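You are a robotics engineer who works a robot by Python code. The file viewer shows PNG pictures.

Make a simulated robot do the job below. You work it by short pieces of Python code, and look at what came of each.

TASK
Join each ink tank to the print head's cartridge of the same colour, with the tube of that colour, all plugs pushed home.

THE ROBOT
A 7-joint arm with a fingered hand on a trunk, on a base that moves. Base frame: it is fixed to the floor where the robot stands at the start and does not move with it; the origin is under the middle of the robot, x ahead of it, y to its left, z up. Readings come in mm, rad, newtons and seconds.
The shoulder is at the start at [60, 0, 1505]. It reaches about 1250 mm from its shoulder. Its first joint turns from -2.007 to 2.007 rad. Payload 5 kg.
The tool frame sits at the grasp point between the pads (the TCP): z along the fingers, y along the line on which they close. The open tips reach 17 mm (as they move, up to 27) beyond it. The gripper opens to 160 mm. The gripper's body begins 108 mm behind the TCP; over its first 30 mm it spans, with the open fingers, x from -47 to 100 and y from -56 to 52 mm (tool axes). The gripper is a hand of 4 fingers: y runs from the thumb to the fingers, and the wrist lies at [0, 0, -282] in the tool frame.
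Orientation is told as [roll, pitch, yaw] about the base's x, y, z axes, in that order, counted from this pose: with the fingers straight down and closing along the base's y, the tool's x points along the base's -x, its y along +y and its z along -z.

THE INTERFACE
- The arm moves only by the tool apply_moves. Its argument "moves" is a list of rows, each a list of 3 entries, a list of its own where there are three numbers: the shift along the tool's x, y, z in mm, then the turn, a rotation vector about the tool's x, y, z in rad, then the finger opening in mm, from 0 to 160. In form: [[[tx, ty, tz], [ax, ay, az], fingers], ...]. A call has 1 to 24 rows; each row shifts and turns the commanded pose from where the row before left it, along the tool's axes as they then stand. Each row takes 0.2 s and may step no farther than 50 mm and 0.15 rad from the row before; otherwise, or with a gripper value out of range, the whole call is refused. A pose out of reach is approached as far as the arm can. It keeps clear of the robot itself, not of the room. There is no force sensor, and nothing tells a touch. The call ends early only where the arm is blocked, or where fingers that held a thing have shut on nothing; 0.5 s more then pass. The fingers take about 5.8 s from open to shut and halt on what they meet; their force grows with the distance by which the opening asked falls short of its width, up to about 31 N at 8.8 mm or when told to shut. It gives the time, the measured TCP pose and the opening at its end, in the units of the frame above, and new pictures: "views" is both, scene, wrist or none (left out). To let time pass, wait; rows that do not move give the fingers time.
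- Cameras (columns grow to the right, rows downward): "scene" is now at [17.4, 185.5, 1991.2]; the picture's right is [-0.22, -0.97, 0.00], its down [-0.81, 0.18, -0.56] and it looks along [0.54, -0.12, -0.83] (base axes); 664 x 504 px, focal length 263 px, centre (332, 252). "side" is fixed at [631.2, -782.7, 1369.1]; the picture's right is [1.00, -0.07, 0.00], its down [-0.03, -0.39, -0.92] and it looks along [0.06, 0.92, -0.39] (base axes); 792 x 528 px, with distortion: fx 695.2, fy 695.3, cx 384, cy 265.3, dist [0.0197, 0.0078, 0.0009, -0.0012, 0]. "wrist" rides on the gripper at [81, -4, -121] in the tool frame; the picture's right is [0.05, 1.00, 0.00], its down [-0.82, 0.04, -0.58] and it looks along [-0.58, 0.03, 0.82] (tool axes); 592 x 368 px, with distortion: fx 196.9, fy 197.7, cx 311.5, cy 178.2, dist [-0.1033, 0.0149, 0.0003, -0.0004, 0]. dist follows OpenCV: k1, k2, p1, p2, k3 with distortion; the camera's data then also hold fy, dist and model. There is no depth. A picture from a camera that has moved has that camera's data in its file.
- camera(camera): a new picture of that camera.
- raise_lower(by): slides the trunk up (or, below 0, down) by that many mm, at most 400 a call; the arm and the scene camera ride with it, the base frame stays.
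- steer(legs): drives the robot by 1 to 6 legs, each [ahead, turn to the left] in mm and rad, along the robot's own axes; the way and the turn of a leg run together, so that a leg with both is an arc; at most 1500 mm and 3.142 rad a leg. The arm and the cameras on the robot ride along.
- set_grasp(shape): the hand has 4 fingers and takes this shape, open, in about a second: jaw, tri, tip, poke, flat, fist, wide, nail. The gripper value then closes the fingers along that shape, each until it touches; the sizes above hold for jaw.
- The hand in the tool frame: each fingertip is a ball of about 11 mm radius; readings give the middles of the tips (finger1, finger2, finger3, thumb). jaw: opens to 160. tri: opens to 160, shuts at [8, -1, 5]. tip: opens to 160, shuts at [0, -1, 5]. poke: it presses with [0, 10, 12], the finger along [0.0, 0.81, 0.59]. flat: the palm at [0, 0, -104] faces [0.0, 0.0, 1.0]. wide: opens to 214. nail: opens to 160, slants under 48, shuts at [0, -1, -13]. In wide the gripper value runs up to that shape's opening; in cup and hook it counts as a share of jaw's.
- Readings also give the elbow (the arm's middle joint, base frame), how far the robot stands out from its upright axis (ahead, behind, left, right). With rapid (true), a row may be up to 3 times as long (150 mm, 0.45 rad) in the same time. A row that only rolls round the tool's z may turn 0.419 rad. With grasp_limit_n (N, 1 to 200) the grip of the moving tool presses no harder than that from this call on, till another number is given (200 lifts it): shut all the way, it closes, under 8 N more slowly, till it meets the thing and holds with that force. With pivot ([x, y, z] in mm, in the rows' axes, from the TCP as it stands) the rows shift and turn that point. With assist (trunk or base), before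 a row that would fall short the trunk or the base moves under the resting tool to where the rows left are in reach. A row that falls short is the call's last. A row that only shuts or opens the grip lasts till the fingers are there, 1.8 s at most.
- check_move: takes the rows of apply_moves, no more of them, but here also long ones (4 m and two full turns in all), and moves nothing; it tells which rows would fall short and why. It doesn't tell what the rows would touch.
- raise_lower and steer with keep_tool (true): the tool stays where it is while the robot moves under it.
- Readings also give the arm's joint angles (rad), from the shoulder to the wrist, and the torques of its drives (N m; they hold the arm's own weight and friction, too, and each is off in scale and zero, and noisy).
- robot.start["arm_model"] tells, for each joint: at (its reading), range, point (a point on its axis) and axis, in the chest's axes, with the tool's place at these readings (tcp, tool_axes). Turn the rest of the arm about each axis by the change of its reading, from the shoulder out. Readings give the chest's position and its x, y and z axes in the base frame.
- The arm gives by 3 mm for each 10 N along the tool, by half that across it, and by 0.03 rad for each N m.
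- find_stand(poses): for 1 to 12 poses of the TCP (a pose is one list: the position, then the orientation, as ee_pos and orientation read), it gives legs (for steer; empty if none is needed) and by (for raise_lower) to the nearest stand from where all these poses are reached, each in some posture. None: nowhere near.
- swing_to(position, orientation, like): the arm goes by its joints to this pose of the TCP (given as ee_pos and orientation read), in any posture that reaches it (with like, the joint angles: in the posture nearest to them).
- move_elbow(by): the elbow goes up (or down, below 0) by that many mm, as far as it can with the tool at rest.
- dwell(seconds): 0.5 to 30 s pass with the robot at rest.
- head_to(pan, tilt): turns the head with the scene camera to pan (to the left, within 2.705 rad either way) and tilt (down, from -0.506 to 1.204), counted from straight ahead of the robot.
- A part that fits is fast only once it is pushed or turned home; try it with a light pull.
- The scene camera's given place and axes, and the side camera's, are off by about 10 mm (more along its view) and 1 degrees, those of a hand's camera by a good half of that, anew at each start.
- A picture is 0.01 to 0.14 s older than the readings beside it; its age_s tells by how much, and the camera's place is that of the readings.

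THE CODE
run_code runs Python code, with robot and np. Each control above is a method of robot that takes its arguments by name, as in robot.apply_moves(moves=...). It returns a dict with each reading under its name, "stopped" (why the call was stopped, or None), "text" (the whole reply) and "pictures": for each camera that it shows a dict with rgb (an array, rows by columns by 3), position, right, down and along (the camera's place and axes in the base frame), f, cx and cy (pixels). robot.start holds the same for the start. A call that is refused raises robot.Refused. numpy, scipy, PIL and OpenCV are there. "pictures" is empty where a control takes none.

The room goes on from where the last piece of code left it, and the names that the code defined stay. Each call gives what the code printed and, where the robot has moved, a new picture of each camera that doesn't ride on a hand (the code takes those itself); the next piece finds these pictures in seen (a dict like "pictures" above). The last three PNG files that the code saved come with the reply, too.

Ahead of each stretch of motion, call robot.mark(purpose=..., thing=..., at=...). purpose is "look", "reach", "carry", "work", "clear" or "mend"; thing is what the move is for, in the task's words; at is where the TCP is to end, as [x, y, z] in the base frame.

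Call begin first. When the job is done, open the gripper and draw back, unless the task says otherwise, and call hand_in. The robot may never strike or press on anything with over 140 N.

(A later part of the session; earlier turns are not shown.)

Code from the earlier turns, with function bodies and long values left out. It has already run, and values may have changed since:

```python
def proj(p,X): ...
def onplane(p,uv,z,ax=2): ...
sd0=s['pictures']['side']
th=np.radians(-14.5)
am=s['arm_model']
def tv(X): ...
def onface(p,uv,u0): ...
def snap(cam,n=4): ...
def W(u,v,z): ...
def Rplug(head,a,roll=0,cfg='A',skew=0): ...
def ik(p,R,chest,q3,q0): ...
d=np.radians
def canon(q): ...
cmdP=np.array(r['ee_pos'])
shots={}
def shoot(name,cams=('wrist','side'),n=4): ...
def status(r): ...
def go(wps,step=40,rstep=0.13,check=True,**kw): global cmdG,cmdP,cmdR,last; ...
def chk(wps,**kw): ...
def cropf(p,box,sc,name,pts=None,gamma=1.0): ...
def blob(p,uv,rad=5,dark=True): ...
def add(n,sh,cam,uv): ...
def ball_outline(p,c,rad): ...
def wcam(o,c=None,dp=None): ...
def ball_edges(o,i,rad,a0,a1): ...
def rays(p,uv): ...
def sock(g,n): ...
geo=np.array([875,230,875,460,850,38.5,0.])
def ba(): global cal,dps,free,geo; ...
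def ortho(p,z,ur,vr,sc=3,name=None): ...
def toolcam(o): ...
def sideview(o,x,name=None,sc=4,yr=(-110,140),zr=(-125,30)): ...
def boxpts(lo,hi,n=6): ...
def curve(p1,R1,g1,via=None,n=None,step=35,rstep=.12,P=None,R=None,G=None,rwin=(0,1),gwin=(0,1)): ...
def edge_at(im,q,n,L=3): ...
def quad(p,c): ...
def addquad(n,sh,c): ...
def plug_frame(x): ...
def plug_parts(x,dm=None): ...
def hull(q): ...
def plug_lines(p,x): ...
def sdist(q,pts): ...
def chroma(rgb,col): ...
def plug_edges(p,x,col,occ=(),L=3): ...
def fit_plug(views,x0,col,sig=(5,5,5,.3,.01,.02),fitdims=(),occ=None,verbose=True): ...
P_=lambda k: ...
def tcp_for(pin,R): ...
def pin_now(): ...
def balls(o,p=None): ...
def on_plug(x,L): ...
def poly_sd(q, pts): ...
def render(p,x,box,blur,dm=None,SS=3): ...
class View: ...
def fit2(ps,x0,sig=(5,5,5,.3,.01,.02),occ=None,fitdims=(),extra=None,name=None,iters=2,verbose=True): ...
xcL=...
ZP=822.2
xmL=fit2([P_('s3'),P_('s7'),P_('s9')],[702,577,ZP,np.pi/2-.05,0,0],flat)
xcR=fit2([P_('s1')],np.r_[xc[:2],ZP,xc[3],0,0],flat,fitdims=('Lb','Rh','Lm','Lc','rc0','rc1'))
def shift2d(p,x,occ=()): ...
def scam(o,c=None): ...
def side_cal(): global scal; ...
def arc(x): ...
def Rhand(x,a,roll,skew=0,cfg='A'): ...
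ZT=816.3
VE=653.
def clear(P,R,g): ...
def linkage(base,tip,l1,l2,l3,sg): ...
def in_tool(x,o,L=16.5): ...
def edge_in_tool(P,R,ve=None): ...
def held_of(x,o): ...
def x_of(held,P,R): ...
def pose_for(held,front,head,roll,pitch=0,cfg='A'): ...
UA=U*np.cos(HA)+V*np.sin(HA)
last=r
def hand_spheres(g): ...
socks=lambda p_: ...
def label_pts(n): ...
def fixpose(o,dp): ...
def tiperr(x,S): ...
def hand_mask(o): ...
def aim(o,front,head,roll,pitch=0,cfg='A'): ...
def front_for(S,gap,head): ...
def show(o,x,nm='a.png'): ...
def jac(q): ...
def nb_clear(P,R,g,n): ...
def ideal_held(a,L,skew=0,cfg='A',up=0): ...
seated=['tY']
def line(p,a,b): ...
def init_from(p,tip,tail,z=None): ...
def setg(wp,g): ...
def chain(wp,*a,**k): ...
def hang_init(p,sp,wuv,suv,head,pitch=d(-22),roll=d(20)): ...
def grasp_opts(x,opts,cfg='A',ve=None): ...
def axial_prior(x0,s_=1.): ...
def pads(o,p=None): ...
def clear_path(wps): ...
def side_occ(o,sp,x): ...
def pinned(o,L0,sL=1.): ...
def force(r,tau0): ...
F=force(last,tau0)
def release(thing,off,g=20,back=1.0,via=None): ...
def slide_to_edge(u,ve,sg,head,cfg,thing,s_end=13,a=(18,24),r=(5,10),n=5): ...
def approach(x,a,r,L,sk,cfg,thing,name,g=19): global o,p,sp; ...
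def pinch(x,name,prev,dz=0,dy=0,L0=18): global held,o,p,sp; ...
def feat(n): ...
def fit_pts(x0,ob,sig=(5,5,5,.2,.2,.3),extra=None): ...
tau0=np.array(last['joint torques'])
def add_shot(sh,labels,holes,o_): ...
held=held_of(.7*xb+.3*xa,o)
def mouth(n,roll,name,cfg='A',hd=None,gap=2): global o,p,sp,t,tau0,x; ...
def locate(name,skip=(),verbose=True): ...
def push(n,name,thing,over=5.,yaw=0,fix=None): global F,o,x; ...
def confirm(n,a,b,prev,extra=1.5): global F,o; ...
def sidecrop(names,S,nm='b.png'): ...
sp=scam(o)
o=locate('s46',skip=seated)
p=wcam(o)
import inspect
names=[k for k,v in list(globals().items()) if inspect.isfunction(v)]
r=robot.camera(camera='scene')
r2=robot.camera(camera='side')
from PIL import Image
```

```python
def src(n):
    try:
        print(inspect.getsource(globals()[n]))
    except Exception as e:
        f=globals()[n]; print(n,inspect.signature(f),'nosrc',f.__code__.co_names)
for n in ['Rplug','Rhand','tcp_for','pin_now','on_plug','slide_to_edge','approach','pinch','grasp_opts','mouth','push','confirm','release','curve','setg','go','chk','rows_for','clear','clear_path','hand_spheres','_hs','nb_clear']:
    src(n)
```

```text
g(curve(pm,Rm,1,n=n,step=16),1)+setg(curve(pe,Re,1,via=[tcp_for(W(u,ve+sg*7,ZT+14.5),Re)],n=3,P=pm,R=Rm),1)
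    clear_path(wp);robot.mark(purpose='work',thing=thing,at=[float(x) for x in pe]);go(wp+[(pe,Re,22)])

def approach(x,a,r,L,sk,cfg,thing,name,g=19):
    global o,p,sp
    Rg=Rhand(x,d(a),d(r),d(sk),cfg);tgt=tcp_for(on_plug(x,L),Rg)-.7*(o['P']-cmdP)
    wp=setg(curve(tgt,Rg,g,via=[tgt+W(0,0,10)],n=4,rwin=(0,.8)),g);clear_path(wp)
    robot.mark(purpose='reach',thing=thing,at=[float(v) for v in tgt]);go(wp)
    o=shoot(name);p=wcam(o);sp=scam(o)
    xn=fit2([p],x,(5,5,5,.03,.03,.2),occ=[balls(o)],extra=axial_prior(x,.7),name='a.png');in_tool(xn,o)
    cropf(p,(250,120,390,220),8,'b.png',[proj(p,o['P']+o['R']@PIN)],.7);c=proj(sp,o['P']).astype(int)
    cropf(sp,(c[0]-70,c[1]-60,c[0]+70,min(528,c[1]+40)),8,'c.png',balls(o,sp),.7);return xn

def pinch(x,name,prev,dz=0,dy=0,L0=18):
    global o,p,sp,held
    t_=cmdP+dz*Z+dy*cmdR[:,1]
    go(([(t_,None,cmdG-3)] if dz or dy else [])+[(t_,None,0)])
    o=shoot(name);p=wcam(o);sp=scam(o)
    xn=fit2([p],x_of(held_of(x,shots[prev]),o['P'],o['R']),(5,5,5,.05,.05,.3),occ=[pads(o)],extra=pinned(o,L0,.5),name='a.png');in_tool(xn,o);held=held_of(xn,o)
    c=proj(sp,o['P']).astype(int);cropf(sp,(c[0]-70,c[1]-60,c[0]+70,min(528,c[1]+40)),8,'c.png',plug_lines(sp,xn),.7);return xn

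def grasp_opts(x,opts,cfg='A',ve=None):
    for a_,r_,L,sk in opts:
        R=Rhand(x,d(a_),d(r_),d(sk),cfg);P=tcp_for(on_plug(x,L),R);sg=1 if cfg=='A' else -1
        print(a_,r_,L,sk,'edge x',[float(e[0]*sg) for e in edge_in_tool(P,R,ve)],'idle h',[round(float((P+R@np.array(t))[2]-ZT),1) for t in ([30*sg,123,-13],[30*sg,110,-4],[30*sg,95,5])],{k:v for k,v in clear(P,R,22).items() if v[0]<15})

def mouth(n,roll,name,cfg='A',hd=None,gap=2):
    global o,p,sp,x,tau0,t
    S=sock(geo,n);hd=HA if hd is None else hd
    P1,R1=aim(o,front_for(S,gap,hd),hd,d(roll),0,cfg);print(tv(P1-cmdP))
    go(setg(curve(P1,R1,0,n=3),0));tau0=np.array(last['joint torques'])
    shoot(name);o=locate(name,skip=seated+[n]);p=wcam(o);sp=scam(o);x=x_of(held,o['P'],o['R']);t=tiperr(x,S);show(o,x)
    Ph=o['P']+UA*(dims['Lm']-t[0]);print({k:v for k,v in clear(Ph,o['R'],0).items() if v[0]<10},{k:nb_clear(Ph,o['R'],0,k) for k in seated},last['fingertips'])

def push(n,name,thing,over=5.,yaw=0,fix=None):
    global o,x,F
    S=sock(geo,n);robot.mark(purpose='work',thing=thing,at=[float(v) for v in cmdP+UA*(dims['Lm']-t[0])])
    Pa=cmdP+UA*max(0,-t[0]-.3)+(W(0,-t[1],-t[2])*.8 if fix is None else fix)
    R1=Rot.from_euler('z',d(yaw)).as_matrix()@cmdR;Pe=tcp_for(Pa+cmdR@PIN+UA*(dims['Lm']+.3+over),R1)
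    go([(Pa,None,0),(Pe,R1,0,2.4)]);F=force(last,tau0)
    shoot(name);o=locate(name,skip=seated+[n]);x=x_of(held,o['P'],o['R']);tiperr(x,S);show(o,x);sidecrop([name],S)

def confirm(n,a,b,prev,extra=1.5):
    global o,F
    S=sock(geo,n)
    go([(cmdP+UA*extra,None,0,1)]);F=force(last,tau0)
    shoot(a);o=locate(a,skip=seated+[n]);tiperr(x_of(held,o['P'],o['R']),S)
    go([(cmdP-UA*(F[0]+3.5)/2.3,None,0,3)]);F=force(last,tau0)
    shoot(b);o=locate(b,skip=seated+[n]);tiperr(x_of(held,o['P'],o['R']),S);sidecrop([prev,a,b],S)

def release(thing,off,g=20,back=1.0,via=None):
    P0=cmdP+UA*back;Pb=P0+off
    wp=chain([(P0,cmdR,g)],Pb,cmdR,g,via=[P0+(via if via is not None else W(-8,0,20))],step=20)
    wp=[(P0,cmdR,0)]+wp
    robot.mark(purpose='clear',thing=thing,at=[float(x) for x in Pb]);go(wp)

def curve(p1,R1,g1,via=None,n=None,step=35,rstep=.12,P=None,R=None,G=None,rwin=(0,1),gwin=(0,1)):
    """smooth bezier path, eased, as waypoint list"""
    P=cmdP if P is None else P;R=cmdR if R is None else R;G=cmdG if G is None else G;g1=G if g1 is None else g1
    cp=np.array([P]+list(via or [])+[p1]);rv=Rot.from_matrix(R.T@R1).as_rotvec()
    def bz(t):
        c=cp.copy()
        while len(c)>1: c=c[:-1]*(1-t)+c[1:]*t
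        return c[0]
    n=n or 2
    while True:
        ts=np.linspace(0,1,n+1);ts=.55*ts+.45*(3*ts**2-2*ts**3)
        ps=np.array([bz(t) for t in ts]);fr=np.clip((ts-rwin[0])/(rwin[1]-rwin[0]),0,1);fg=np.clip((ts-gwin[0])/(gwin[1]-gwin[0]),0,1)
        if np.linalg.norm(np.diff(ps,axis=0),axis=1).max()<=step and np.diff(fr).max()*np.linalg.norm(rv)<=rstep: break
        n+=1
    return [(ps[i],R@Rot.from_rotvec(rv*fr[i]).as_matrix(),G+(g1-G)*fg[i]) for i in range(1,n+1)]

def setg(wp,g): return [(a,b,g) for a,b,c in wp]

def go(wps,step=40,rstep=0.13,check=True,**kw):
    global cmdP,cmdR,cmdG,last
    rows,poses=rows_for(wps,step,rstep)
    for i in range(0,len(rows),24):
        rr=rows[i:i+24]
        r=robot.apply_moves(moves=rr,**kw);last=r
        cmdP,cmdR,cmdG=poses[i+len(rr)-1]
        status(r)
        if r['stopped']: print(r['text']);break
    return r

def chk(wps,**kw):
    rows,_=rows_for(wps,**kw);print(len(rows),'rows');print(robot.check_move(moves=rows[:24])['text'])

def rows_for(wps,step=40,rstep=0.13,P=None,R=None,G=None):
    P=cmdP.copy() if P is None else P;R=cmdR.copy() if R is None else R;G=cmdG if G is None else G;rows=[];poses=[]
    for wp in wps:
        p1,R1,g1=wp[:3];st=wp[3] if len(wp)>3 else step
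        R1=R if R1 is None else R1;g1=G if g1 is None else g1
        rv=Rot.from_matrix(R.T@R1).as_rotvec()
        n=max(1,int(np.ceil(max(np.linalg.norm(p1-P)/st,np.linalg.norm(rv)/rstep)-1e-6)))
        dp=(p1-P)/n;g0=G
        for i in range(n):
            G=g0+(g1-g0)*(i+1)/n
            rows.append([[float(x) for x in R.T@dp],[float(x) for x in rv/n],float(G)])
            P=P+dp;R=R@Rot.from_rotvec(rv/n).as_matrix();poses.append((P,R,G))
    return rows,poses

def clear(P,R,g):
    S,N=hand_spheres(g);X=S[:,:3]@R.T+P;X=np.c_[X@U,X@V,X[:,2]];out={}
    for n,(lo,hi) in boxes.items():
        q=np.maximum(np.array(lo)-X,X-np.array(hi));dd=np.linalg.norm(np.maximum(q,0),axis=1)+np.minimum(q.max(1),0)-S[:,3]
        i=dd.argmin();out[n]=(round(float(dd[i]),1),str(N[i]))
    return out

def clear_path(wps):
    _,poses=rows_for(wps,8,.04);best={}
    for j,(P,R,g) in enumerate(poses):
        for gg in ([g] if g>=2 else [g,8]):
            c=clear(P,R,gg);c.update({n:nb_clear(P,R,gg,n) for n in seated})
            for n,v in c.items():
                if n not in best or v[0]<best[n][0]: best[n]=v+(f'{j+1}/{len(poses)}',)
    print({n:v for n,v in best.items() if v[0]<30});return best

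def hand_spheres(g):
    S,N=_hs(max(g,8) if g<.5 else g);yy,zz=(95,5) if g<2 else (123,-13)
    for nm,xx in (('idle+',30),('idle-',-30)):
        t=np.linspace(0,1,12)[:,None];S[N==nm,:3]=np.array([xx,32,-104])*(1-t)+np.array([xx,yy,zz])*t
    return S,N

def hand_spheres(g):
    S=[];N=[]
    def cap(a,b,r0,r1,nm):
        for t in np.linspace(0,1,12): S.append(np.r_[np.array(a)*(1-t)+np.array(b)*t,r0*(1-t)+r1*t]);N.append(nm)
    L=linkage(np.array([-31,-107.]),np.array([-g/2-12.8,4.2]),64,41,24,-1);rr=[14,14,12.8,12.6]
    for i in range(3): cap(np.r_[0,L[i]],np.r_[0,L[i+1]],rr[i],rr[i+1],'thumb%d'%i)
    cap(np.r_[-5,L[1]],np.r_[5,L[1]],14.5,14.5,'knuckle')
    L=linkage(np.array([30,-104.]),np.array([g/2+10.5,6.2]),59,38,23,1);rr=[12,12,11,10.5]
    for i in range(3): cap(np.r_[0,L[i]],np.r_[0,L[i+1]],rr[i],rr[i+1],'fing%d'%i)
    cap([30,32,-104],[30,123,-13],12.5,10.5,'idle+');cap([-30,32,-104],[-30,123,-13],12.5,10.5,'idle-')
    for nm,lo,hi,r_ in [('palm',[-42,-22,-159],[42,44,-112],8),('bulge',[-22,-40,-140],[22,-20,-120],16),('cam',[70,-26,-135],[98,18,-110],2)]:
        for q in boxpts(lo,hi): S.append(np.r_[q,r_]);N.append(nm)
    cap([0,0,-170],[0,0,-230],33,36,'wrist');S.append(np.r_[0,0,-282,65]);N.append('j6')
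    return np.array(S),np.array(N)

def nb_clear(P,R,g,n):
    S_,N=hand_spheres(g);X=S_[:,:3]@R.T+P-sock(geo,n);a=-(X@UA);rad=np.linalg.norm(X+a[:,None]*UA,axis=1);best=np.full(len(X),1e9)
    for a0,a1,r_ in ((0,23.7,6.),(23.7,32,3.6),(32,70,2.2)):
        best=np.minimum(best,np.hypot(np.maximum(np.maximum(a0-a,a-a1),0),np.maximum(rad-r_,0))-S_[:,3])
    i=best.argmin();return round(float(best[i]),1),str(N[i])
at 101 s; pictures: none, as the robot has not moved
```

```python
for k,o_ in shots.items():
    R=o_['R'];z=R[:,2]
    print(k,tv(o_['P']).round(1),'zaxis',tv(z).round(2),'xaxis',tv(R[:,0]).round(2),'g',o_['g'],o_['tips'][1],o_['tips'][3])
print(am['range'], last.keys())
print(last['text'])
```

```text
s0 [ 690.6 -149.9 1210.1] zaxis [-0.  0. -1.] xaxis [-0.97 -0.25  0.  ] g 160.0 [ 0.  89.3  6. ] [ -0.1 -93.4   4.4]
s1 [821.9 261.2 865. ] zaxis [ 0.42 -0.   -0.91] xaxis [-0.91 -0.   -0.42] g 108.5 [ 0.1 63.6  6.2] [  0.8 -68.    4.2]
s2 [820.1 476.8 864.8] zaxis [ 0.42 -0.   -0.91] xaxis [-0.91 -0.   -0.42] g 109.3 [-0.2 64.5  6.3] [  0.8 -68.    4.2]
s3 [821.2 571.3 855.4] zaxis [ 0.   -0.07 -1.  ] xaxis [-0.   -1.    0.07] g 27.0 [ 0.  23.1  5.9] [  0.4 -25.    3.4]
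s4 [825.6 570.5 834.2] zaxis [ 0.   -0.07 -1.  ] xaxis [-0.   -1.    0.07] g 19.5 [-0.1 20.3  6.5] [  0.1 -21.8   4.5]
s5 [826.5 569.3 834.5] zaxis [ 0.   -0.07 -1.  ] xaxis [-0.   -1.    0.07] g 5.2 [-0.2 12.3  6.3] [ -0.5 -16.2   3.9]
s6 [798.4 569.6 840.7] zaxis [ 0.   -0.07 -1.  ] xaxis [-0.   -1.    0.07] g 2.8 [-0.1  5.8  3.4] [ -0.3 -13.    2.1]
s7 [801.4 558.5 847.2] zaxis [ 0.01  0.1  -1.  ] xaxis [-0.  -1.  -0.1] g 15.6 [-0.5 19.6  6.8] [  0.4 -20.8   4.5]
s8 [814.9 569.3 835.3] zaxis [-0.01 -0.   -1.  ] xaxis [ 0.05 -1.    0.  ] g 15.7 [-0.5 19.6  6.8] [  0.4 -20.8   4.5]
s9 [815.  570.  833.8] zaxis [-0.01 -0.   -1.  ] xaxis [ 0.05 -1.    0.  ] g 5.8 [-0.3 11.9  5.8] [  0.  -16.    3.9]
s10 [813.3 614.7 836.8] zaxis [-0.02 -0.   -1.  ] xaxis [ 0.05 -1.    0.  ] g 4.9 [ 0. 11.  6.] [ -0.4 -14.9   4.1]
s11 [813.2 637.7 834.9] zaxis [-0.03  0.31 -0.95] xaxis [-0.01 -0.95 -0.31] g 0.0 [0.6 7.2 5. ] [-0.1 -9.1  3. ]
s12 [811.6 662.2 831.8] zaxis [-0.07  0.5  -0.86] xaxis [-0.04 -0.87 -0.5 ] g 0.0 [0.3 8.9 6.5] [ 0.  -9.   4.2]
s13 [813.5 668.6 829.8] zaxis [-0.12  0.56 -0.82] xaxis [-0.04 -0.83 -0.56] g 25.8 [ 0.5 23.8  6.6] [ -0.2 -25.3   3.7]
s14 [812.  673.6 816.5] zaxis [-0.15  0.48 -0.86] xaxis [-0.09 -0.88 -0.48] g 26.0 [ 0.5 23.8  6.6] [ -0.2 -25.3   3.7]
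s15 [811.2 672.4 817.4] zaxis [-0.13  0.4  -0.91] xaxis [-0.03 -0.92 -0.4 ] g 23.8 [ 0.5 23.8  6.6] [ -0.3 -25.3   5.3]
s16 [812.6 669.6 817.6] zaxis [-0.13  0.4  -0.91] xaxis [-0.03 -0.92 -0.4 ] g 15.6 [-0.2 14.3  4.4] [  0.2 -15.9   1.7]
s17 [789.8 527.4 854.3] zaxis [ 0.1   0.65 -0.75] xaxis [-0.39 -0.67 -0.63] g 15.5 [-0.2 14.3  4.4] [  0.2 -15.9   1.7]
s18 [789.7 527.5 854.7] zaxis [ 0.1   0.65 -0.75] xaxis [-0.39 -0.67 -0.63] g 15.5 [-0.2 14.3  4.4] [  0.2 -15.9   1.7]
s19 [830.1 403.9 857.2] zaxis [ 0.68  0.18 -0.71] xaxis [-0.72  0.02 -0.69] g 15.5 [-0.2 14.3  4.4] [  0.2 -15.9   1.7]
s20 [838.6 404.5 857.9] zaxis [ 0.69  0.17 -0.71] xaxis [-0.72  0.05 -0.69] g 15.5 [-0.2 14.3  4.4] [  0.2 -15.9   1.7]
s21 [844.1 402.9 858.3] zaxis [ 0.69  0.17 -0.71] xaxis [-0.72  0.05 -0.69] g 14.5 [-0.2 14.3  4.4] [  0.2 -15.9   3. ]
s22 [850.5 403.1 857.5] zaxis [ 0.68  0.19 -0.71] xaxis [-0.72  0.04 -0.69] g 14.5 [-0.2 14.3  4.4] [  0.2 -15.9   3. ]
s23 [850.7 403.1 857.5] zaxis [ 0.68  0.19 -0.71] xaxis [-0.72  0.03 -0.69] g 14.5 [-0.2 14.3  4.4] [  0.2 -15.9   3. ]
s24 [849.4 403.7 859.1] zaxis [ 0.68  0.19 -0.71] xaxis [-0.72  0.03 -0.69] g 14.0 [-0.2 14.3  4.4] [  0.2 -15.9   3. ]
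s25 [849.  403.5 859.1] zaxis [ 0.68  0.19 -0.71] xaxis [-0.72  0.03 -0.69] g 13.8 [-0.2 14.3  4.4] [  0.2 -15.9   3. ]
s26 [821.2 400.1 900.3] zaxis [ 0.68  0.19 -0.71] xaxis [-0.72  0.03 -0.69] g 19.3 [-0.1 20.1  6.8] [ -0.1 -21.9   3.5]
s27 [843.8  82.3 836.2] zaxis [ 0.05 -0.17 -0.98] xaxis [-0.08  0.98 -0.17] g 13.0 [ 0.1 18.4  7.6] [  0.4 -18.5   4.3]
s28 [842.7  26.1 831.3] zaxis [ 0.27 -0.34 -0.9 ] xaxis [-0.22  0.89 -0.41] g 23.8 [ 0.6 23.1  5.5] [  0.7 -25.1   4.9]
s29 [847.9  19.6 814.1] zaxis [ 0.45 -0.04 -0.89] xaxis [-0.21  0.97 -0.15] g 18.6 [ 1.  19.6  7.2] [ -0.1 -22.6   4. ]
s30 [847.9  19.7 814.2] zaxis [ 0.45 -0.04 -0.89] xaxis [-0.21  0.97 -0.15] g 9.9 [ 0.2 12.7  5.5] [  0.4 -16.    2.7]
s31 [831.1 251.3 856.8] zaxis [ 0.56  0.18 -0.81] xaxis [-0.83  0.17 -0.53] g 9.9 [ 0.2 12.7  5.5] [  0.4 -16.    2.7]
s32 [843.2 250.1 856.2] zaxis [ 0.52  0.2  -0.83] xaxis [-0.86  0.13 -0.5 ] g 9.9 [ 0.2 12.7  5.5] [  0.4 -16.    2.7]
s33 [856.  249.5 856.9] zaxis [ 0.52  0.2  -0.83] xaxis [-0.86  0.13 -0.5 ] g 10.0 [ 0.2 12.7  5.5] [  0.4 -16.    2.7]
s34 [856.3 249.5 856.7] zaxis [ 0.51  0.2  -0.83] xaxis [-0.86  0.13 -0.5 ] g 10.0 [ 0.2 12.7  5.5] [  0.4 -16.    2.7]
s35 [855.6 249.4 856.7] zaxis [ 0.52  0.2  -0.83] xaxis [-0.85  0.13 -0.5 ] g 9.9 [ 0.2 12.7  5.5] [  0.4 -16.    2.7]
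s36 [824.  237.8 898.2] zaxis [ 0.52  0.2  -0.83] xaxis [-0.85  0.13 -0.5 ] g 18.7 [ 0.3 21.4  7. ] [  0.3 -22.9   3.9]
s37 [645.7 103.9 836. ] zaxis [ 0.07 -0.24 -0.97] xaxis [ 0.01  0.97 -0.24] g 14.1 [ 0.  17.2  6.4] [  0.8 -19.2   3.9]
s38 [645.2  25.  830.7] zaxis [ 0.16 -0.41 -0.9 ] xaxis [ 0.07  0.91 -0.4 ] g 21.5 [-0.2 21.6  5.8] [ -0.5 -23.8   4.9]
s39 [644.6  19.8 816.6] zaxis [ 0.13 -0.31 -0.94] xaxis [ 0.05  0.95 -0.31] g 19.9 [ 0.1 19.9  6.7] [ -0.2 -22.8   3.6]
s40 [645.2  19.6 815.7] zaxis [ 0.13 -0.31 -0.94] xaxis [ 0.05  0.95 -0.31] g 12.9 [-0.1 13.2  4.8] [  0.3 -16.4   2. ]
s41 [834.7 211.9 856.4] zaxis [ 0.62  0.48 -0.62] xaxis [-0.78  0.33 -0.53] g 12.8 [-0.8 13.4  5.3] [  0.8 -15.2   1.8]
s42 [840.7 211.  857.2] zaxis [ 0.62  0.47 -0.63] xaxis [-0.79  0.33 -0.52] g 12.8 [-0.8 13.4  5.3] [  0.8 -15.2   1.8]
s43 [852.5 210.6 857.1] zaxis [ 0.61  0.47 -0.63] xaxis [-0.79  0.34 -0.51] g 12.7 [-0.8 13.4  5.3] [  0.8 -15.2   1.8]
s44 [852.6 210.4 857.2] zaxis [ 0.61  0.47 -0.64] xaxis [-0.79  0.34 -0.51] g 11.7 [-0.8 13.4  5.3] [  0.8 -15.2   1.8]
s45 [852.2 210.8 857.9] zaxis [ 0.62  0.46 -0.63] xaxis [-0.78  0.34 -0.52] g 11.2 [-0.8 13.4  5.3] [  0.4 -15.7   2.6]
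s46 [818.1 184.3 906.5] zaxis [ 0.62  0.47 -0.63] xaxis [-0.79  0.34 -0.52] g 18.4 [-0.3 19.5  6.8] [  0.6 -23.8   4.2]
[[-1.95477, 1.95477], [-0.31416, 2.70526], [-2.56563, 2.56563], [0.03491, 2.56563], [-2.86234, 2.86234], [-2.00713, 2.00713], [-3.00197, 3.00197]] dict_keys(['stopped', 'text', 'time_s', 'ee_pos', 'orientation', 'gripper_width', 'shape', 'fingertips', 'joint angles', 'joint torques', 'elbow', "joints allow a turn about the tool's z of", 'trunk travel left (down, up)', 'robot x, y, heading', 'stands out', 'chest position', 'chest axes', 'head pan, tilt', 'pictures'])
time_s: 100.8
ee_pos: [838.2, -26.4, 906.5]
orientation: [0.738, -0.545, -0.659]
gripper_width: 18.4
shape: tip
fingertips: [[29.7, 123.0, -13.6], [-0.3, 19.5, 6.8], [-30.2, 124.8, -15.4], [0.6, -23.8, 4.2]]
joint angles: [-0.757, 1.108, -1.248, 2.309, 2.271, 1.412, -2.873]
joint torques: [-0.77, -30.57, -16.37, -4.31, 1.42, 1.07, 0.17]
elbow: [538.0, 280.6, 1315.6]
joints allow a turn about the tool's z of: [6.283, -0.698]
trunk travel left (down, up): [-460.0, 530.0]
robot x, y, heading: [121.2, -0.8, 0.0]
stands out: [767.0, 310.0, 375.0, 350.0]
chest position: [120.7, 0.6, 1103.5]
chest axes: [[1.0, -0.0016, -0.0003], [0.0016, 1.0, -0.0003], [0.0003, 0.0003, 1.0]]
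head pan, tilt: [-0.223, 0.981]
at 101 s; pictures: none, as the robot has not moved
```

```python
chest=np.array(last['chest position']);rng=np.array(am['range'])
def sols(P,R,q3s=(-1.25,-.9,-.5,0,.5,.9)):
    for q3 in q3s:
        q,c=ik(P,R,chest,q3,np.array([q3*.6,.9,q3,2.1,0,.5,0]));q=canon(q);q2=q.copy();q2[4]=(q[4]+2*np.pi)%(2*np.pi)-np.pi;q2[5]*=-1;q2[6]=(q[6]+2*np.pi)%(2*np.pi)-np.pi
        print('  ',q3,'%.0e'%c,q[:4].round(2),q[4:].round(2),'ok' if (abs(q[4:])<rng[4:,1]).all() else '--',q2[4:].round(2),'ok' if (abs(q2[4:])<rng[4:,1]).all() else '--')
for nm,P_1,R_1 in [('ML straddle',W(701,545,830),Rplug(th+d(86),d(14),d(4),'B')),('ML pick',W(703,672,815),Rplug(th+d(90),d(23),d(8),'B')),('tM',W(850,442,855),Rplug(th,d(43),d(20),'B')),
   ('CR straddle',W(763,150,830),Rplug(th+d(-90),d(14),d(4),'B')),('CR pick',W(763,18,815),Rplug(th+d(-90),d(20),d(8),'B')),('hC',W(850,288,855),Rplug(th,d(38),d(35),'B')),
   ('KL pick',W(594,520,815),Rplug(th+d(165),d(20),d(8),'B')),('tK',W(850,518,855),Rplug(th,d(43),d(20),'B')),('MR pick',W(594,120,815),Rplug(th+d(-165),d(18),d(8),'A'))]:
    print(nm);sols(P_1,R_1)
```

```text
ML straddle
   -1.25 3e-25 [-1.26  1.22 -1.25  1.81] [ 1.56  1.17 -0.23] ok [-1.58 -1.17  2.92] ok
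   -0.9 1e-30 [-1.09  0.95 -0.9   1.81] [ 1.28  0.84 -0.17] ok [-1.86 -0.84  2.97] ok
   -0.5 5e-30 [-0.83  0.78 -0.5   1.81] [0.93 0.58 0.02] ok [-2.21 -0.58 -3.12] --
   0 1e-30 [-0.46  0.71  0.    1.81] [0.31 0.42 0.5 ] ok [-2.83 -0.42 -2.64] ok
   0.5 2e-18 [-0.09  0.78  0.5   1.81] [-0.51  0.45  1.17] ok [ 2.64 -0.45 -1.97] ok
   0.9 2e-26 [0.18 0.95 0.9  1.81] [-1.04  0.65  1.56] ok [ 2.1  -0.65 -1.58] ok
ML pick
   -1.25 3e-19 [-1.29  1.32 -1.25  1.65] [ 1.78  1.15 -0.22] ok [-1.36 -1.15  2.92] ok
   -0.9 3e-27 [-1.15  1.07 -0.9   1.65] [ 1.53  0.84 -0.26] ok [-1.61 -0.84  2.89] ok
   -0.5 1e-30 [-0.9   0.9  -0.5   1.65] [ 1.22  0.56 -0.17] ok [-1.92 -0.56  2.97] ok
   0 4e-23 [-0.56  0.83  0.    1.65] [0.59 0.32 0.25] ok [-2.55 -0.32 -2.89] ok
   0.5 8e-24 [-0.21  0.9   0.5   1.65] [-0.57  0.32  1.2 ] ok [ 2.57 -0.32 -1.94] ok
   0.9 6e-21 [0.03 1.07 0.9  1.65] [-1.21  0.55  1.63] ok [ 1.94 -0.55 -1.51] ok
tM
   -1.25 4e-18 [-1.31  1.35 -1.25  1.77] [1.05 0.44 1.54] ok [-2.09 -0.44 -1.6 ] ok
   -0.9 2e-21 [-1.14  1.06 -0.9   1.77] [-0.09  0.26  2.47] ok [ 3.05 -0.26 -0.67] --
   -0.5 7e-19 [-0.88  0.88 -0.5   1.77] [-1.04  0.43 -3.05] -- [ 2.1  -0.43  0.09] ok
   0 3e-25 [-0.51  0.81  0.    1.77] [-1.43  0.72 -2.87] ok [ 1.72 -0.72  0.28] ok
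   0.5 4e-20 [-0.15  0.88  0.5   1.77] [-1.66  1.03 -2.86] ok [ 1.48 -1.03  0.29] ok
   0.9 2e-19 [0.11 1.06 0.9  1.77] [-1.86  1.32 -2.92] ok [ 1.28 -1.32  0.22] ok
CR straddle
   -1.25 8e-20 [-0.86  1.2  -1.25  1.89] [1.02 1.08 2.59] ok [-2.12 -1.08 -0.56] ok
   -0.9 9e-20 [-0.68  0.91 -0.9   1.89] [0.63 0.82 2.88] ok [-2.51 -0.82 -0.27] ok
   -0.5 8e-31 [-0.41  0.74 -0.5   1.89] [ 0.17  0.71 -3.03] -- [-2.97 -0.71  0.11] --
   0 2e-29 [-0.02  0.67  0.    1.89] [-0.33  0.73 -2.61] ok [ 2.82 -0.73  0.53] ok
   0.5 2e-31 [0.36 0.74 0.5  1.89] [-0.74  0.88 -2.28] ok [ 2.41 -0.88  0.86] ok
   0.9 5e-18 [0.64 0.91 0.9  1.89] [-1.04  1.1  -2.07] ok [ 2.1  -1.1   1.07] ok
CR pick
   -1.25 2e-22 [-0.7   1.25 -1.25  1.9 ] [0.97 1.03 2.44] ok [-2.17 -1.03 -0.7 ] ok
   -0.9 4e-28 [-0.52  0.96 -0.9   1.9 ] [0.52 0.78 2.77] ok [-2.62 -0.78 -0.37] ok
   -0.5 2e-19 [-0.24  0.78 -0.5   1.9 ] [ 0.01  0.7  -3.08] -- [-3.13 -0.7   0.06] --
   0 1e-30 [0.14 0.71 0.   1.9 ] [-0.49  0.77 -2.66] ok [ 2.65 -0.77  0.48] ok
   0.5 1e-17 [0.53 0.78 0.5  1.9 ] [-0.87  0.95 -2.37] ok [ 2.27 -0.95  0.78] ok
   0.9 1e-19 [0.81 0.96 0.9  1.9 ] [-1.15  1.2  -2.19] ok [ 1.99 -1.2   0.95] ok
hC
   -1.25 3e-19 [-1.23  1.35 -1.25  1.91] [0.92 0.4  1.4 ] ok [-2.22 -0.4  -1.74] ok
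   -0.9 5e-23 [-1.05  1.04 -0.9   1.91] [-0.42  0.29  2.54] ok [ 2.72 -0.29 -0.6 ] ok
   -0.5 4e-22 [-0.77  0.85 -0.5   1.91] [-1.15  0.52  3.12] -- [ 1.99 -0.52 -0.03] ok
   0 9e-22 [-0.38  0.77  0.    1.91] [-1.46  0.82 -3.04] -- [ 1.68 -0.82  0.1 ] ok
   0.5 4e-20 [0.01 0.85 0.5  1.91] [-1.66  1.13 -3.03] -- [ 1.48 -1.13  0.11] ok
   0.9 7e-22 [0.29 1.04 0.9  1.91] [-1.85  1.45 -3.09] -- [ 1.29 -1.45  0.05] ok
KL pick
   -1.25 5e-31 [-1.25  1.27 -1.25  1.84] [ 1.49  1.54 -1.61] ok [-1.66 -1.54  1.54] ok
   -0.9 2e-28 [-1.08  0.98 -0.9   1.84] [ 1.23  1.2  -1.53] ok [-1.92 -1.2   1.61] ok
   -0.5 7e-31 [-0.81  0.81 -0.5   1.84] [ 0.95  0.94 -1.37] ok [-2.2  -0.94  1.77] ok
   0 3e-24 [-0.44  0.74  0.    1.84] [ 0.55  0.74 -1.09] ok [-2.59 -0.74  2.05] ok
   0.5 2e-18 [-0.06  0.81  0.5   1.84] [ 0.01  0.66 -0.65] ok [-3.13 -0.66  2.49] --
   0.9 3e-22 [0.21 0.98 0.9  1.84] [-0.53  0.74 -0.21] ok [ 2.61 -0.74  2.93] ok
tK
   -1.25 5e-29 [-1.31  1.38 -1.25  1.61] [0.84 0.54 1.82] ok [-2.3  -0.54 -1.32] ok
   -0.9 4e-20 [-1.17  1.12 -0.9   1.61] [-0.02  0.4   2.46] ok [ 3.12 -0.4  -0.69] --
   -0.5 1e-21 [-0.93  0.95 -0.5   1.61] [-0.81  0.52  3.05] -- [ 2.33 -0.52 -0.09] ok
   0 3e-18 [-0.59  0.88  0.    1.61] [-1.28  0.78 -2.99] ok [ 1.87 -0.78  0.15] ok
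   0.5 5e-20 [-0.25  0.95  0.5   1.61] [-1.58  1.08 -2.94] ok [ 1.56 -1.08  0.21] ok
   0.9 1e-22 [-0.01  1.12  0.9   1.61] [-1.82  1.36 -2.97] ok [ 1.32 -1.36  0.17] ok
MR pick
   -1.25 2e-26 [-0.97  1.16 -1.25  2.2 ] [1.02 1.12 0.63] ok [-2.12 -1.12 -2.51] ok
   -0.9 2e-30 [-0.75  0.82 -0.9   2.2 ] [0.65 0.82 0.96] ok [-2.49 -0.82 -2.18] ok
   -0.5 9e-20 [-0.43  0.64 -0.5   2.2 ] [0.24 0.69 1.35] ok [-2.9  -0.69 -1.79] --
   0 5e-31 [-0.01  0.58  0.    2.2 ] [-0.21  0.68  1.78] ok [ 2.93 -0.68 -1.36] --
   0.5 4e-29 [0.42 0.64 0.5  2.2 ] [-0.6   0.79  2.15] ok [ 2.54 -0.79 -0.99] ok
   0.9 3e-22 [0.73 0.82 0.9  2.2 ] [-0.9   0.99  2.42] ok [ 2.24 -0.99 -0.72] ok
at 101 s; pictures: none, as the robot has not moved
```

```python
print(xmL,xcL,xcR)
sp=scam(shots['s46']);print('black x magenta',tv(onplane(sp,(413,397),ZT+5)),'yellow x magenta',tv(onplane(sp,(418,380),ZT+5)))
c1=on_plug(xmL,33.5);c1[2]=ZT+14
R1=Rplug(th+xmL[3],d(14),d(4),'B')
Pst=tcp_for(c1+W(0,-8,28),R1)
wp=setg(curve(Pst,R1,14,via=[W(750,230,935),W(705,470,925)],rwin=(0,.85),step=38),14)
clear_path(wp);chk(wp)
```

```text
[703.372 578.061 822.2     1.491   0.002   0.034] [765.698 625.503 821.954   1.574   0.004   0.03 ] [762.792 116.38  822.2    -1.571  -0.003   0.007]
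black x magenta [694.938 221.745 821.3  ] yellow x magenta [695.878 266.723 821.3  ]
{'tanks': (26.7, 'idle-', '37/62'), 'table': (28.8, 'thumb2', '62/62')}
20 rows
every row is in reach
fingertips at the last pose, as now bent (base frame): [[937.0, 329.0, 891.0], [834.0, 339.0, 857.0], [921.0, 272.0, 878.0], [793.0, 352.0, 856.0]]
at 101 s; pictures: scene, side
```

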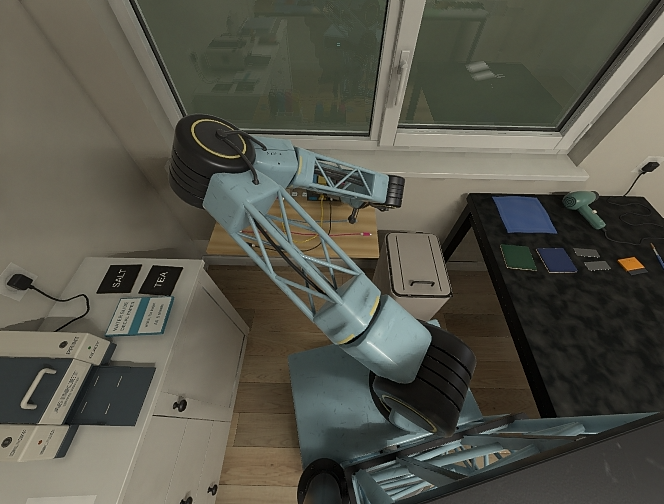

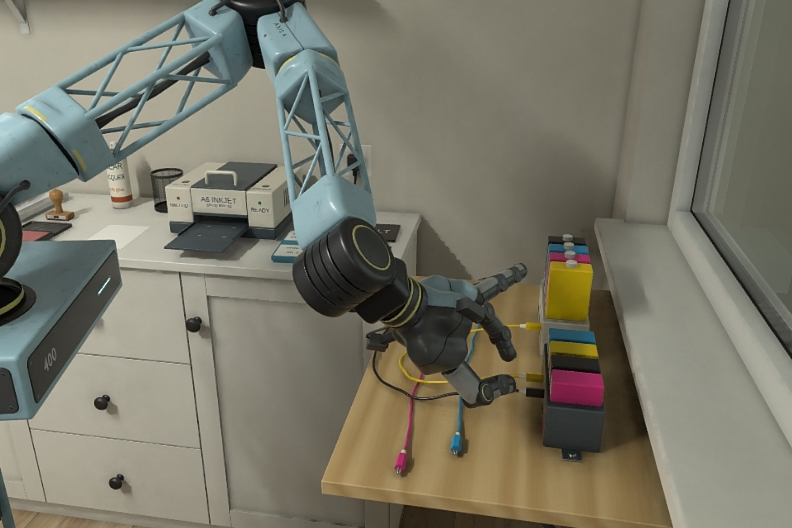

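```python
robot.mark(purpose='reach',thing='magenta tube, left plug',at=[float(v) for v in tcp_for(c1,R1)])
go(wp)
o=shoot('s47');p=wcam(o);sp=scam(o)
cropf(p,(0,0,592,368),2,'b.png',plug_lines(p,xmL)+plug_lines(p,xcL),.7)
xmL2=fit2([p],xmL,(5,5,.3,.3,.01,.02),occ=[balls(o)],name='a.png')
_=ortho(p,ZP,(590,820),(420,680),4,'c.png')
```

```text
t 105.2 stop None uvz [701.4 536.6 860.7] err [ 0.8  1.1 -2.5] roterr(deg uvz) [-0.27 -0.04  0.07] g 14.9 
  q [-1.203, 1.038, -1.119, 1.813, 1.377, 1.018, -0.183] tips [0.2, 17.6, 7.0] [0.2, -19.8, 3.5] tau [-0.97, -37.71, -17.22, -7.92, 0.57, -0.03, -0.01]
uvz [701.78 578.27 822.09] hpr [88.2  0.1  1.4] [] sd [0.1  0.1  0.29] [0.3 0.6 1. ] rms 3.29
at 105 s; pictures: scene, side, b.png, a.png, c.png
```

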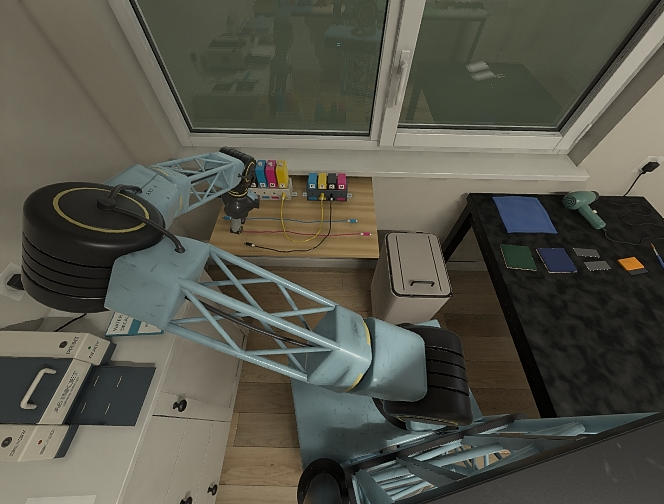

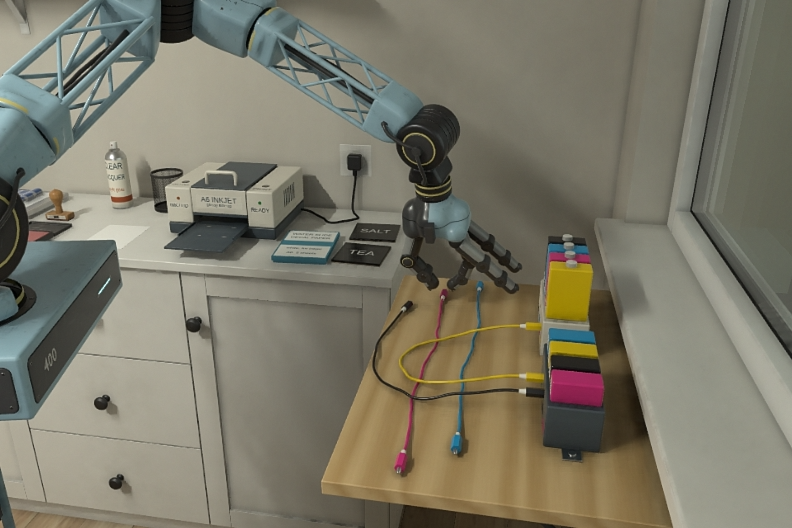

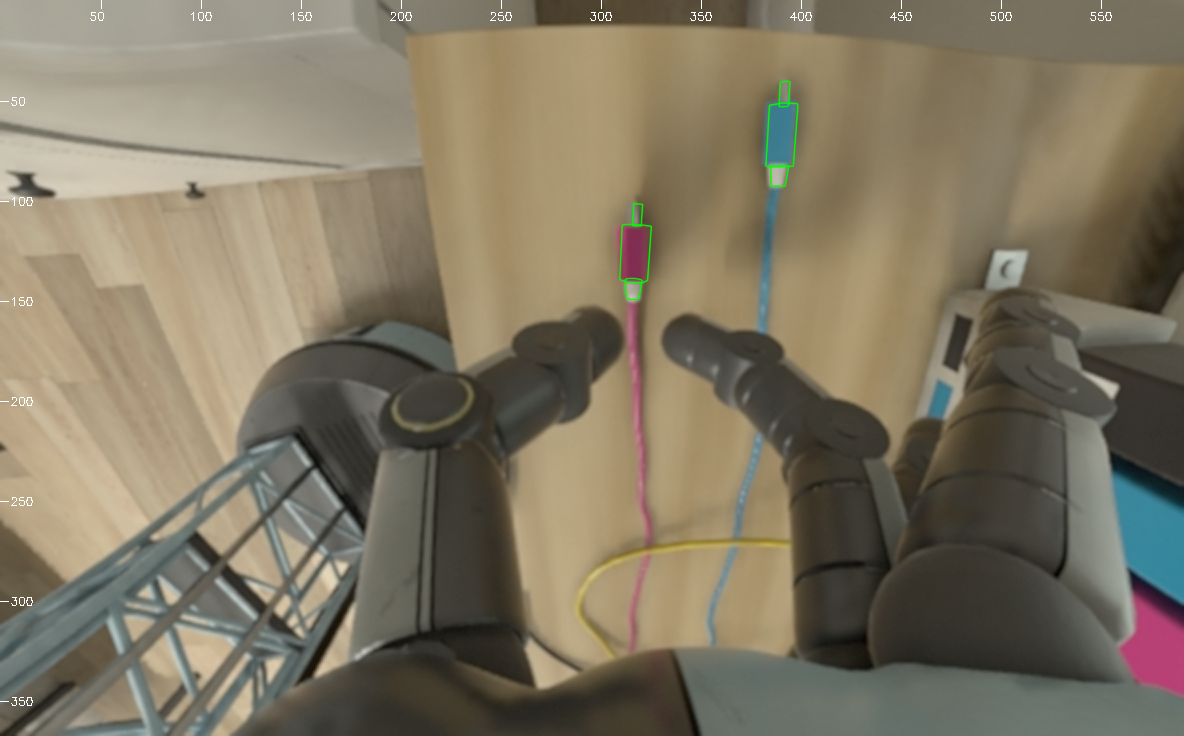

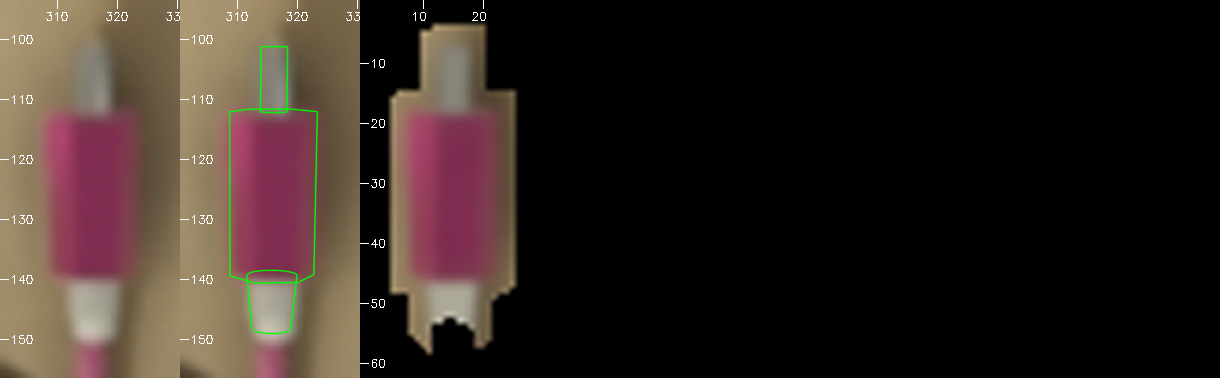

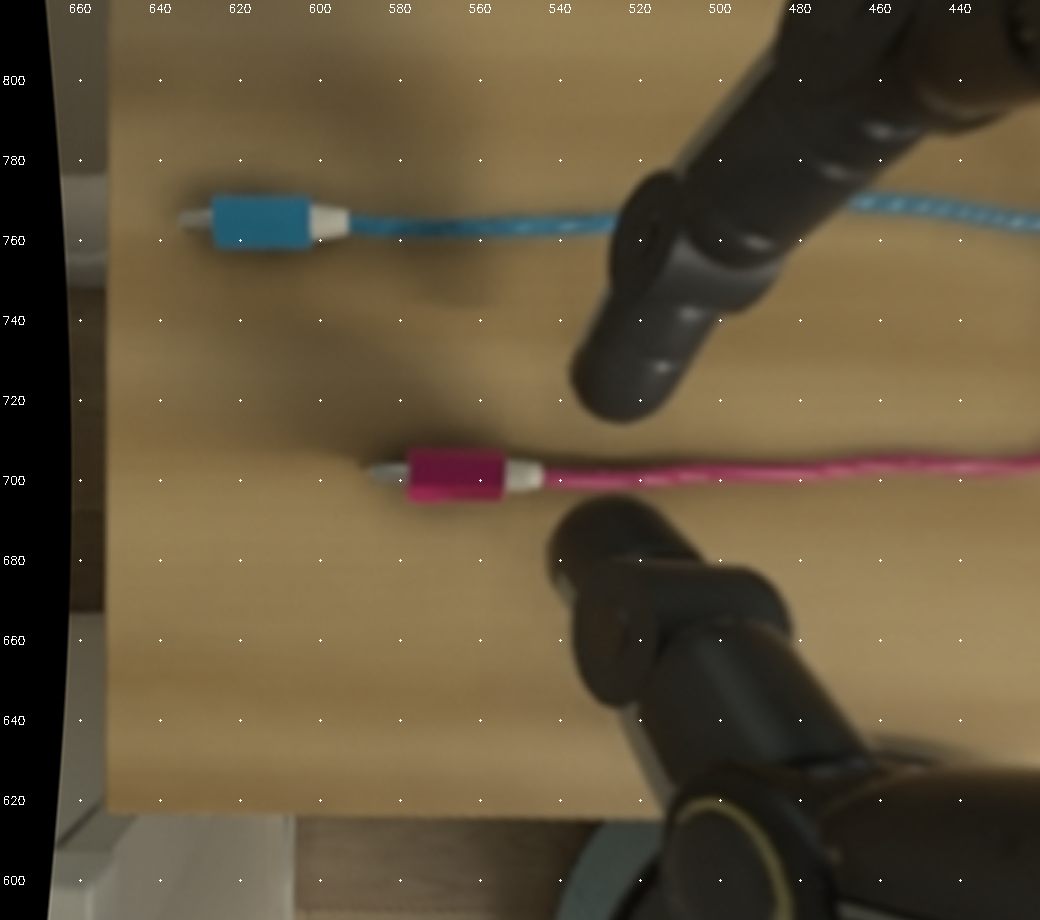

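```python
c=proj(sp,o['P']).astype(int)
cropf(sp,(c[0]-50,c[1]-40,c[0]+50,c[1]+40),10,'c.png',balls(o,sp)+plug_lines(sp,xmL2),.7)
o2=locate('s47',skip=seated)
print(last['chest position'])
o46=shots['s46'];c=proj(sp,o46['P']).astype(int);sp46=scam(o46)
cropf(sp46,(c[0]-50,c[1]-40,c[0]+50,c[1]+40),10,'b.png',balls(o46,sp46),.7);
```

```text
no marks
[120.5, 0.6, 1103.2]
at 105 s; pictures: c.png, b.png
```

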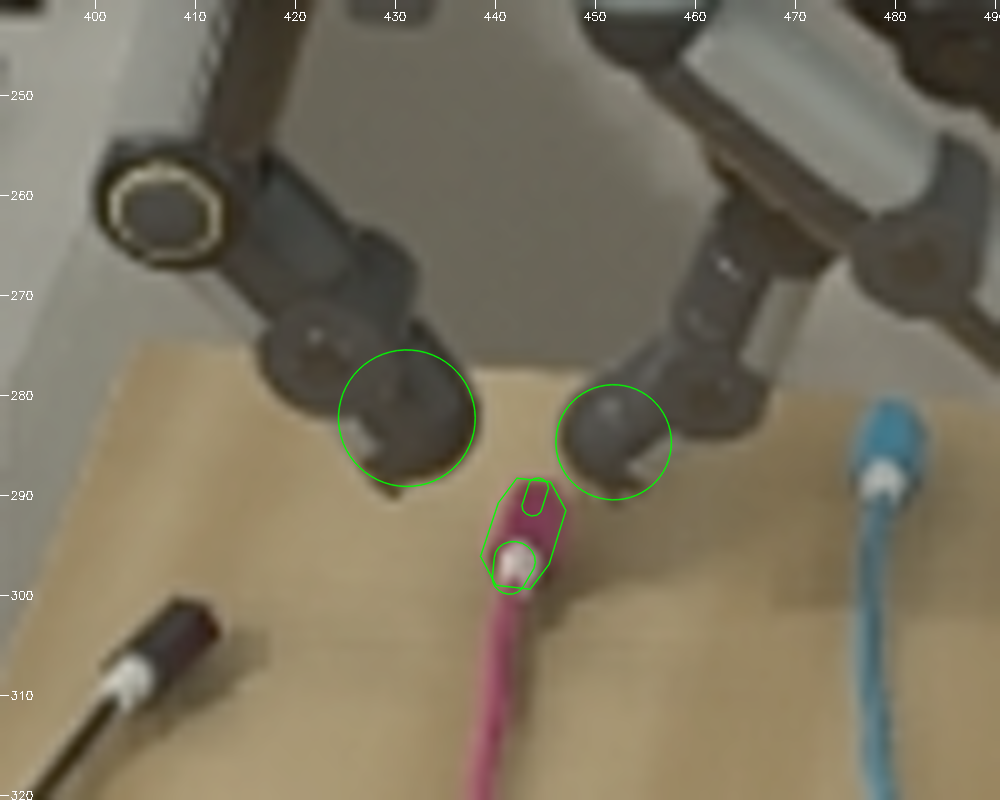

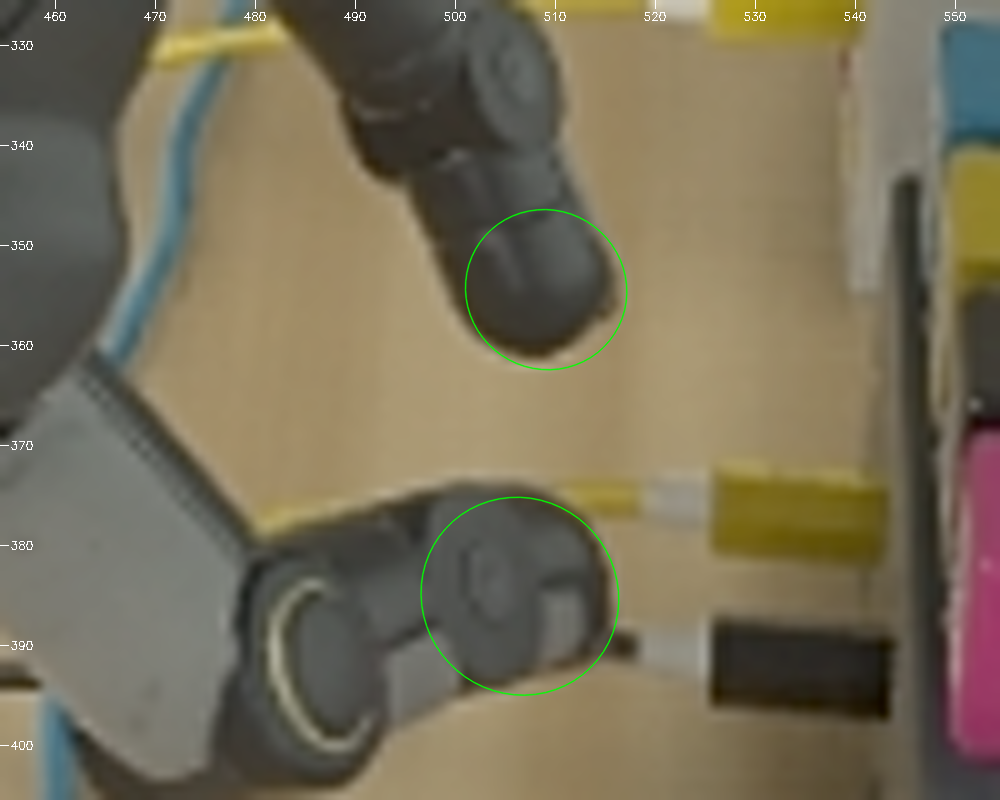

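```python
def slide_wp(x,u,ve,sg,head,cfg,off,s_end=15,a=(18,24),r=(5,10)):
    c1=on_plug(x,33.5);c1[2]=ZT+14;R1=Rplug(th+x[3],d(14),d(4),cfg);p1=tcp_for(c1,R1)+off
    Rm=Rplug(th+head,d(a[0]),d(r[0]),cfg);Re=Rplug(th+head,d(a[1]),d(r[1]),cfg)
    pm=tcp_for(W(u,ve-sg*2,ZT+14.3),Rm)+off;pe=tcp_for(W(u,ve+sg*s_end,ZT+10.5),Re)+off
    w1=setg(curve(p1,R1,14,via=[p1+W(0,0,12)],n=3),14)
    w2=[(p1,R1,1)]+setg(curve(pm,Rm,1,n=5,step=16,P=p1,R=R1),1)+setg(curve(pe,Re,1,via=[tcp_for(W(u,ve+sg*7.5,ZT+14.5),Re)+off],n=3,P=pm,R=Rm),1)+[(pe,Re,22)]
    return w1,w2
off=-.7*(o['P']-cmdP)
w1,w2=slide_wp(xmL2,703,VE,1,d(90),'B',off)
clear_path(w1+w2)
go(w1)
o=shoot('s48');p=wcam(o);sp=scam(o);cropf(p,(250,100,390,220),8,'b.png',plug_lines(p,xmL2),.7);
```

```text
{'table': (2.1, 'thumb2', '27/31')}
t 106.2 stop None uvz [702.1 543.7 836. ] err [ 2.1  0.9 -0.9] roterr(deg uvz) [-0.33 -0.05 -0.03] g 15.2 
  q [-1.185, 1.07, -1.086, 1.796, 1.408, 1.009, -0.237] tips [0.2, 17.6, 7.0] [-0.2, -19.1, 3.0] tau [-1.52, -36.44, -16.47, -7.32, 0.63, -0.08, 0.01]
at 106 s; pictures: scene, side, b.png
```

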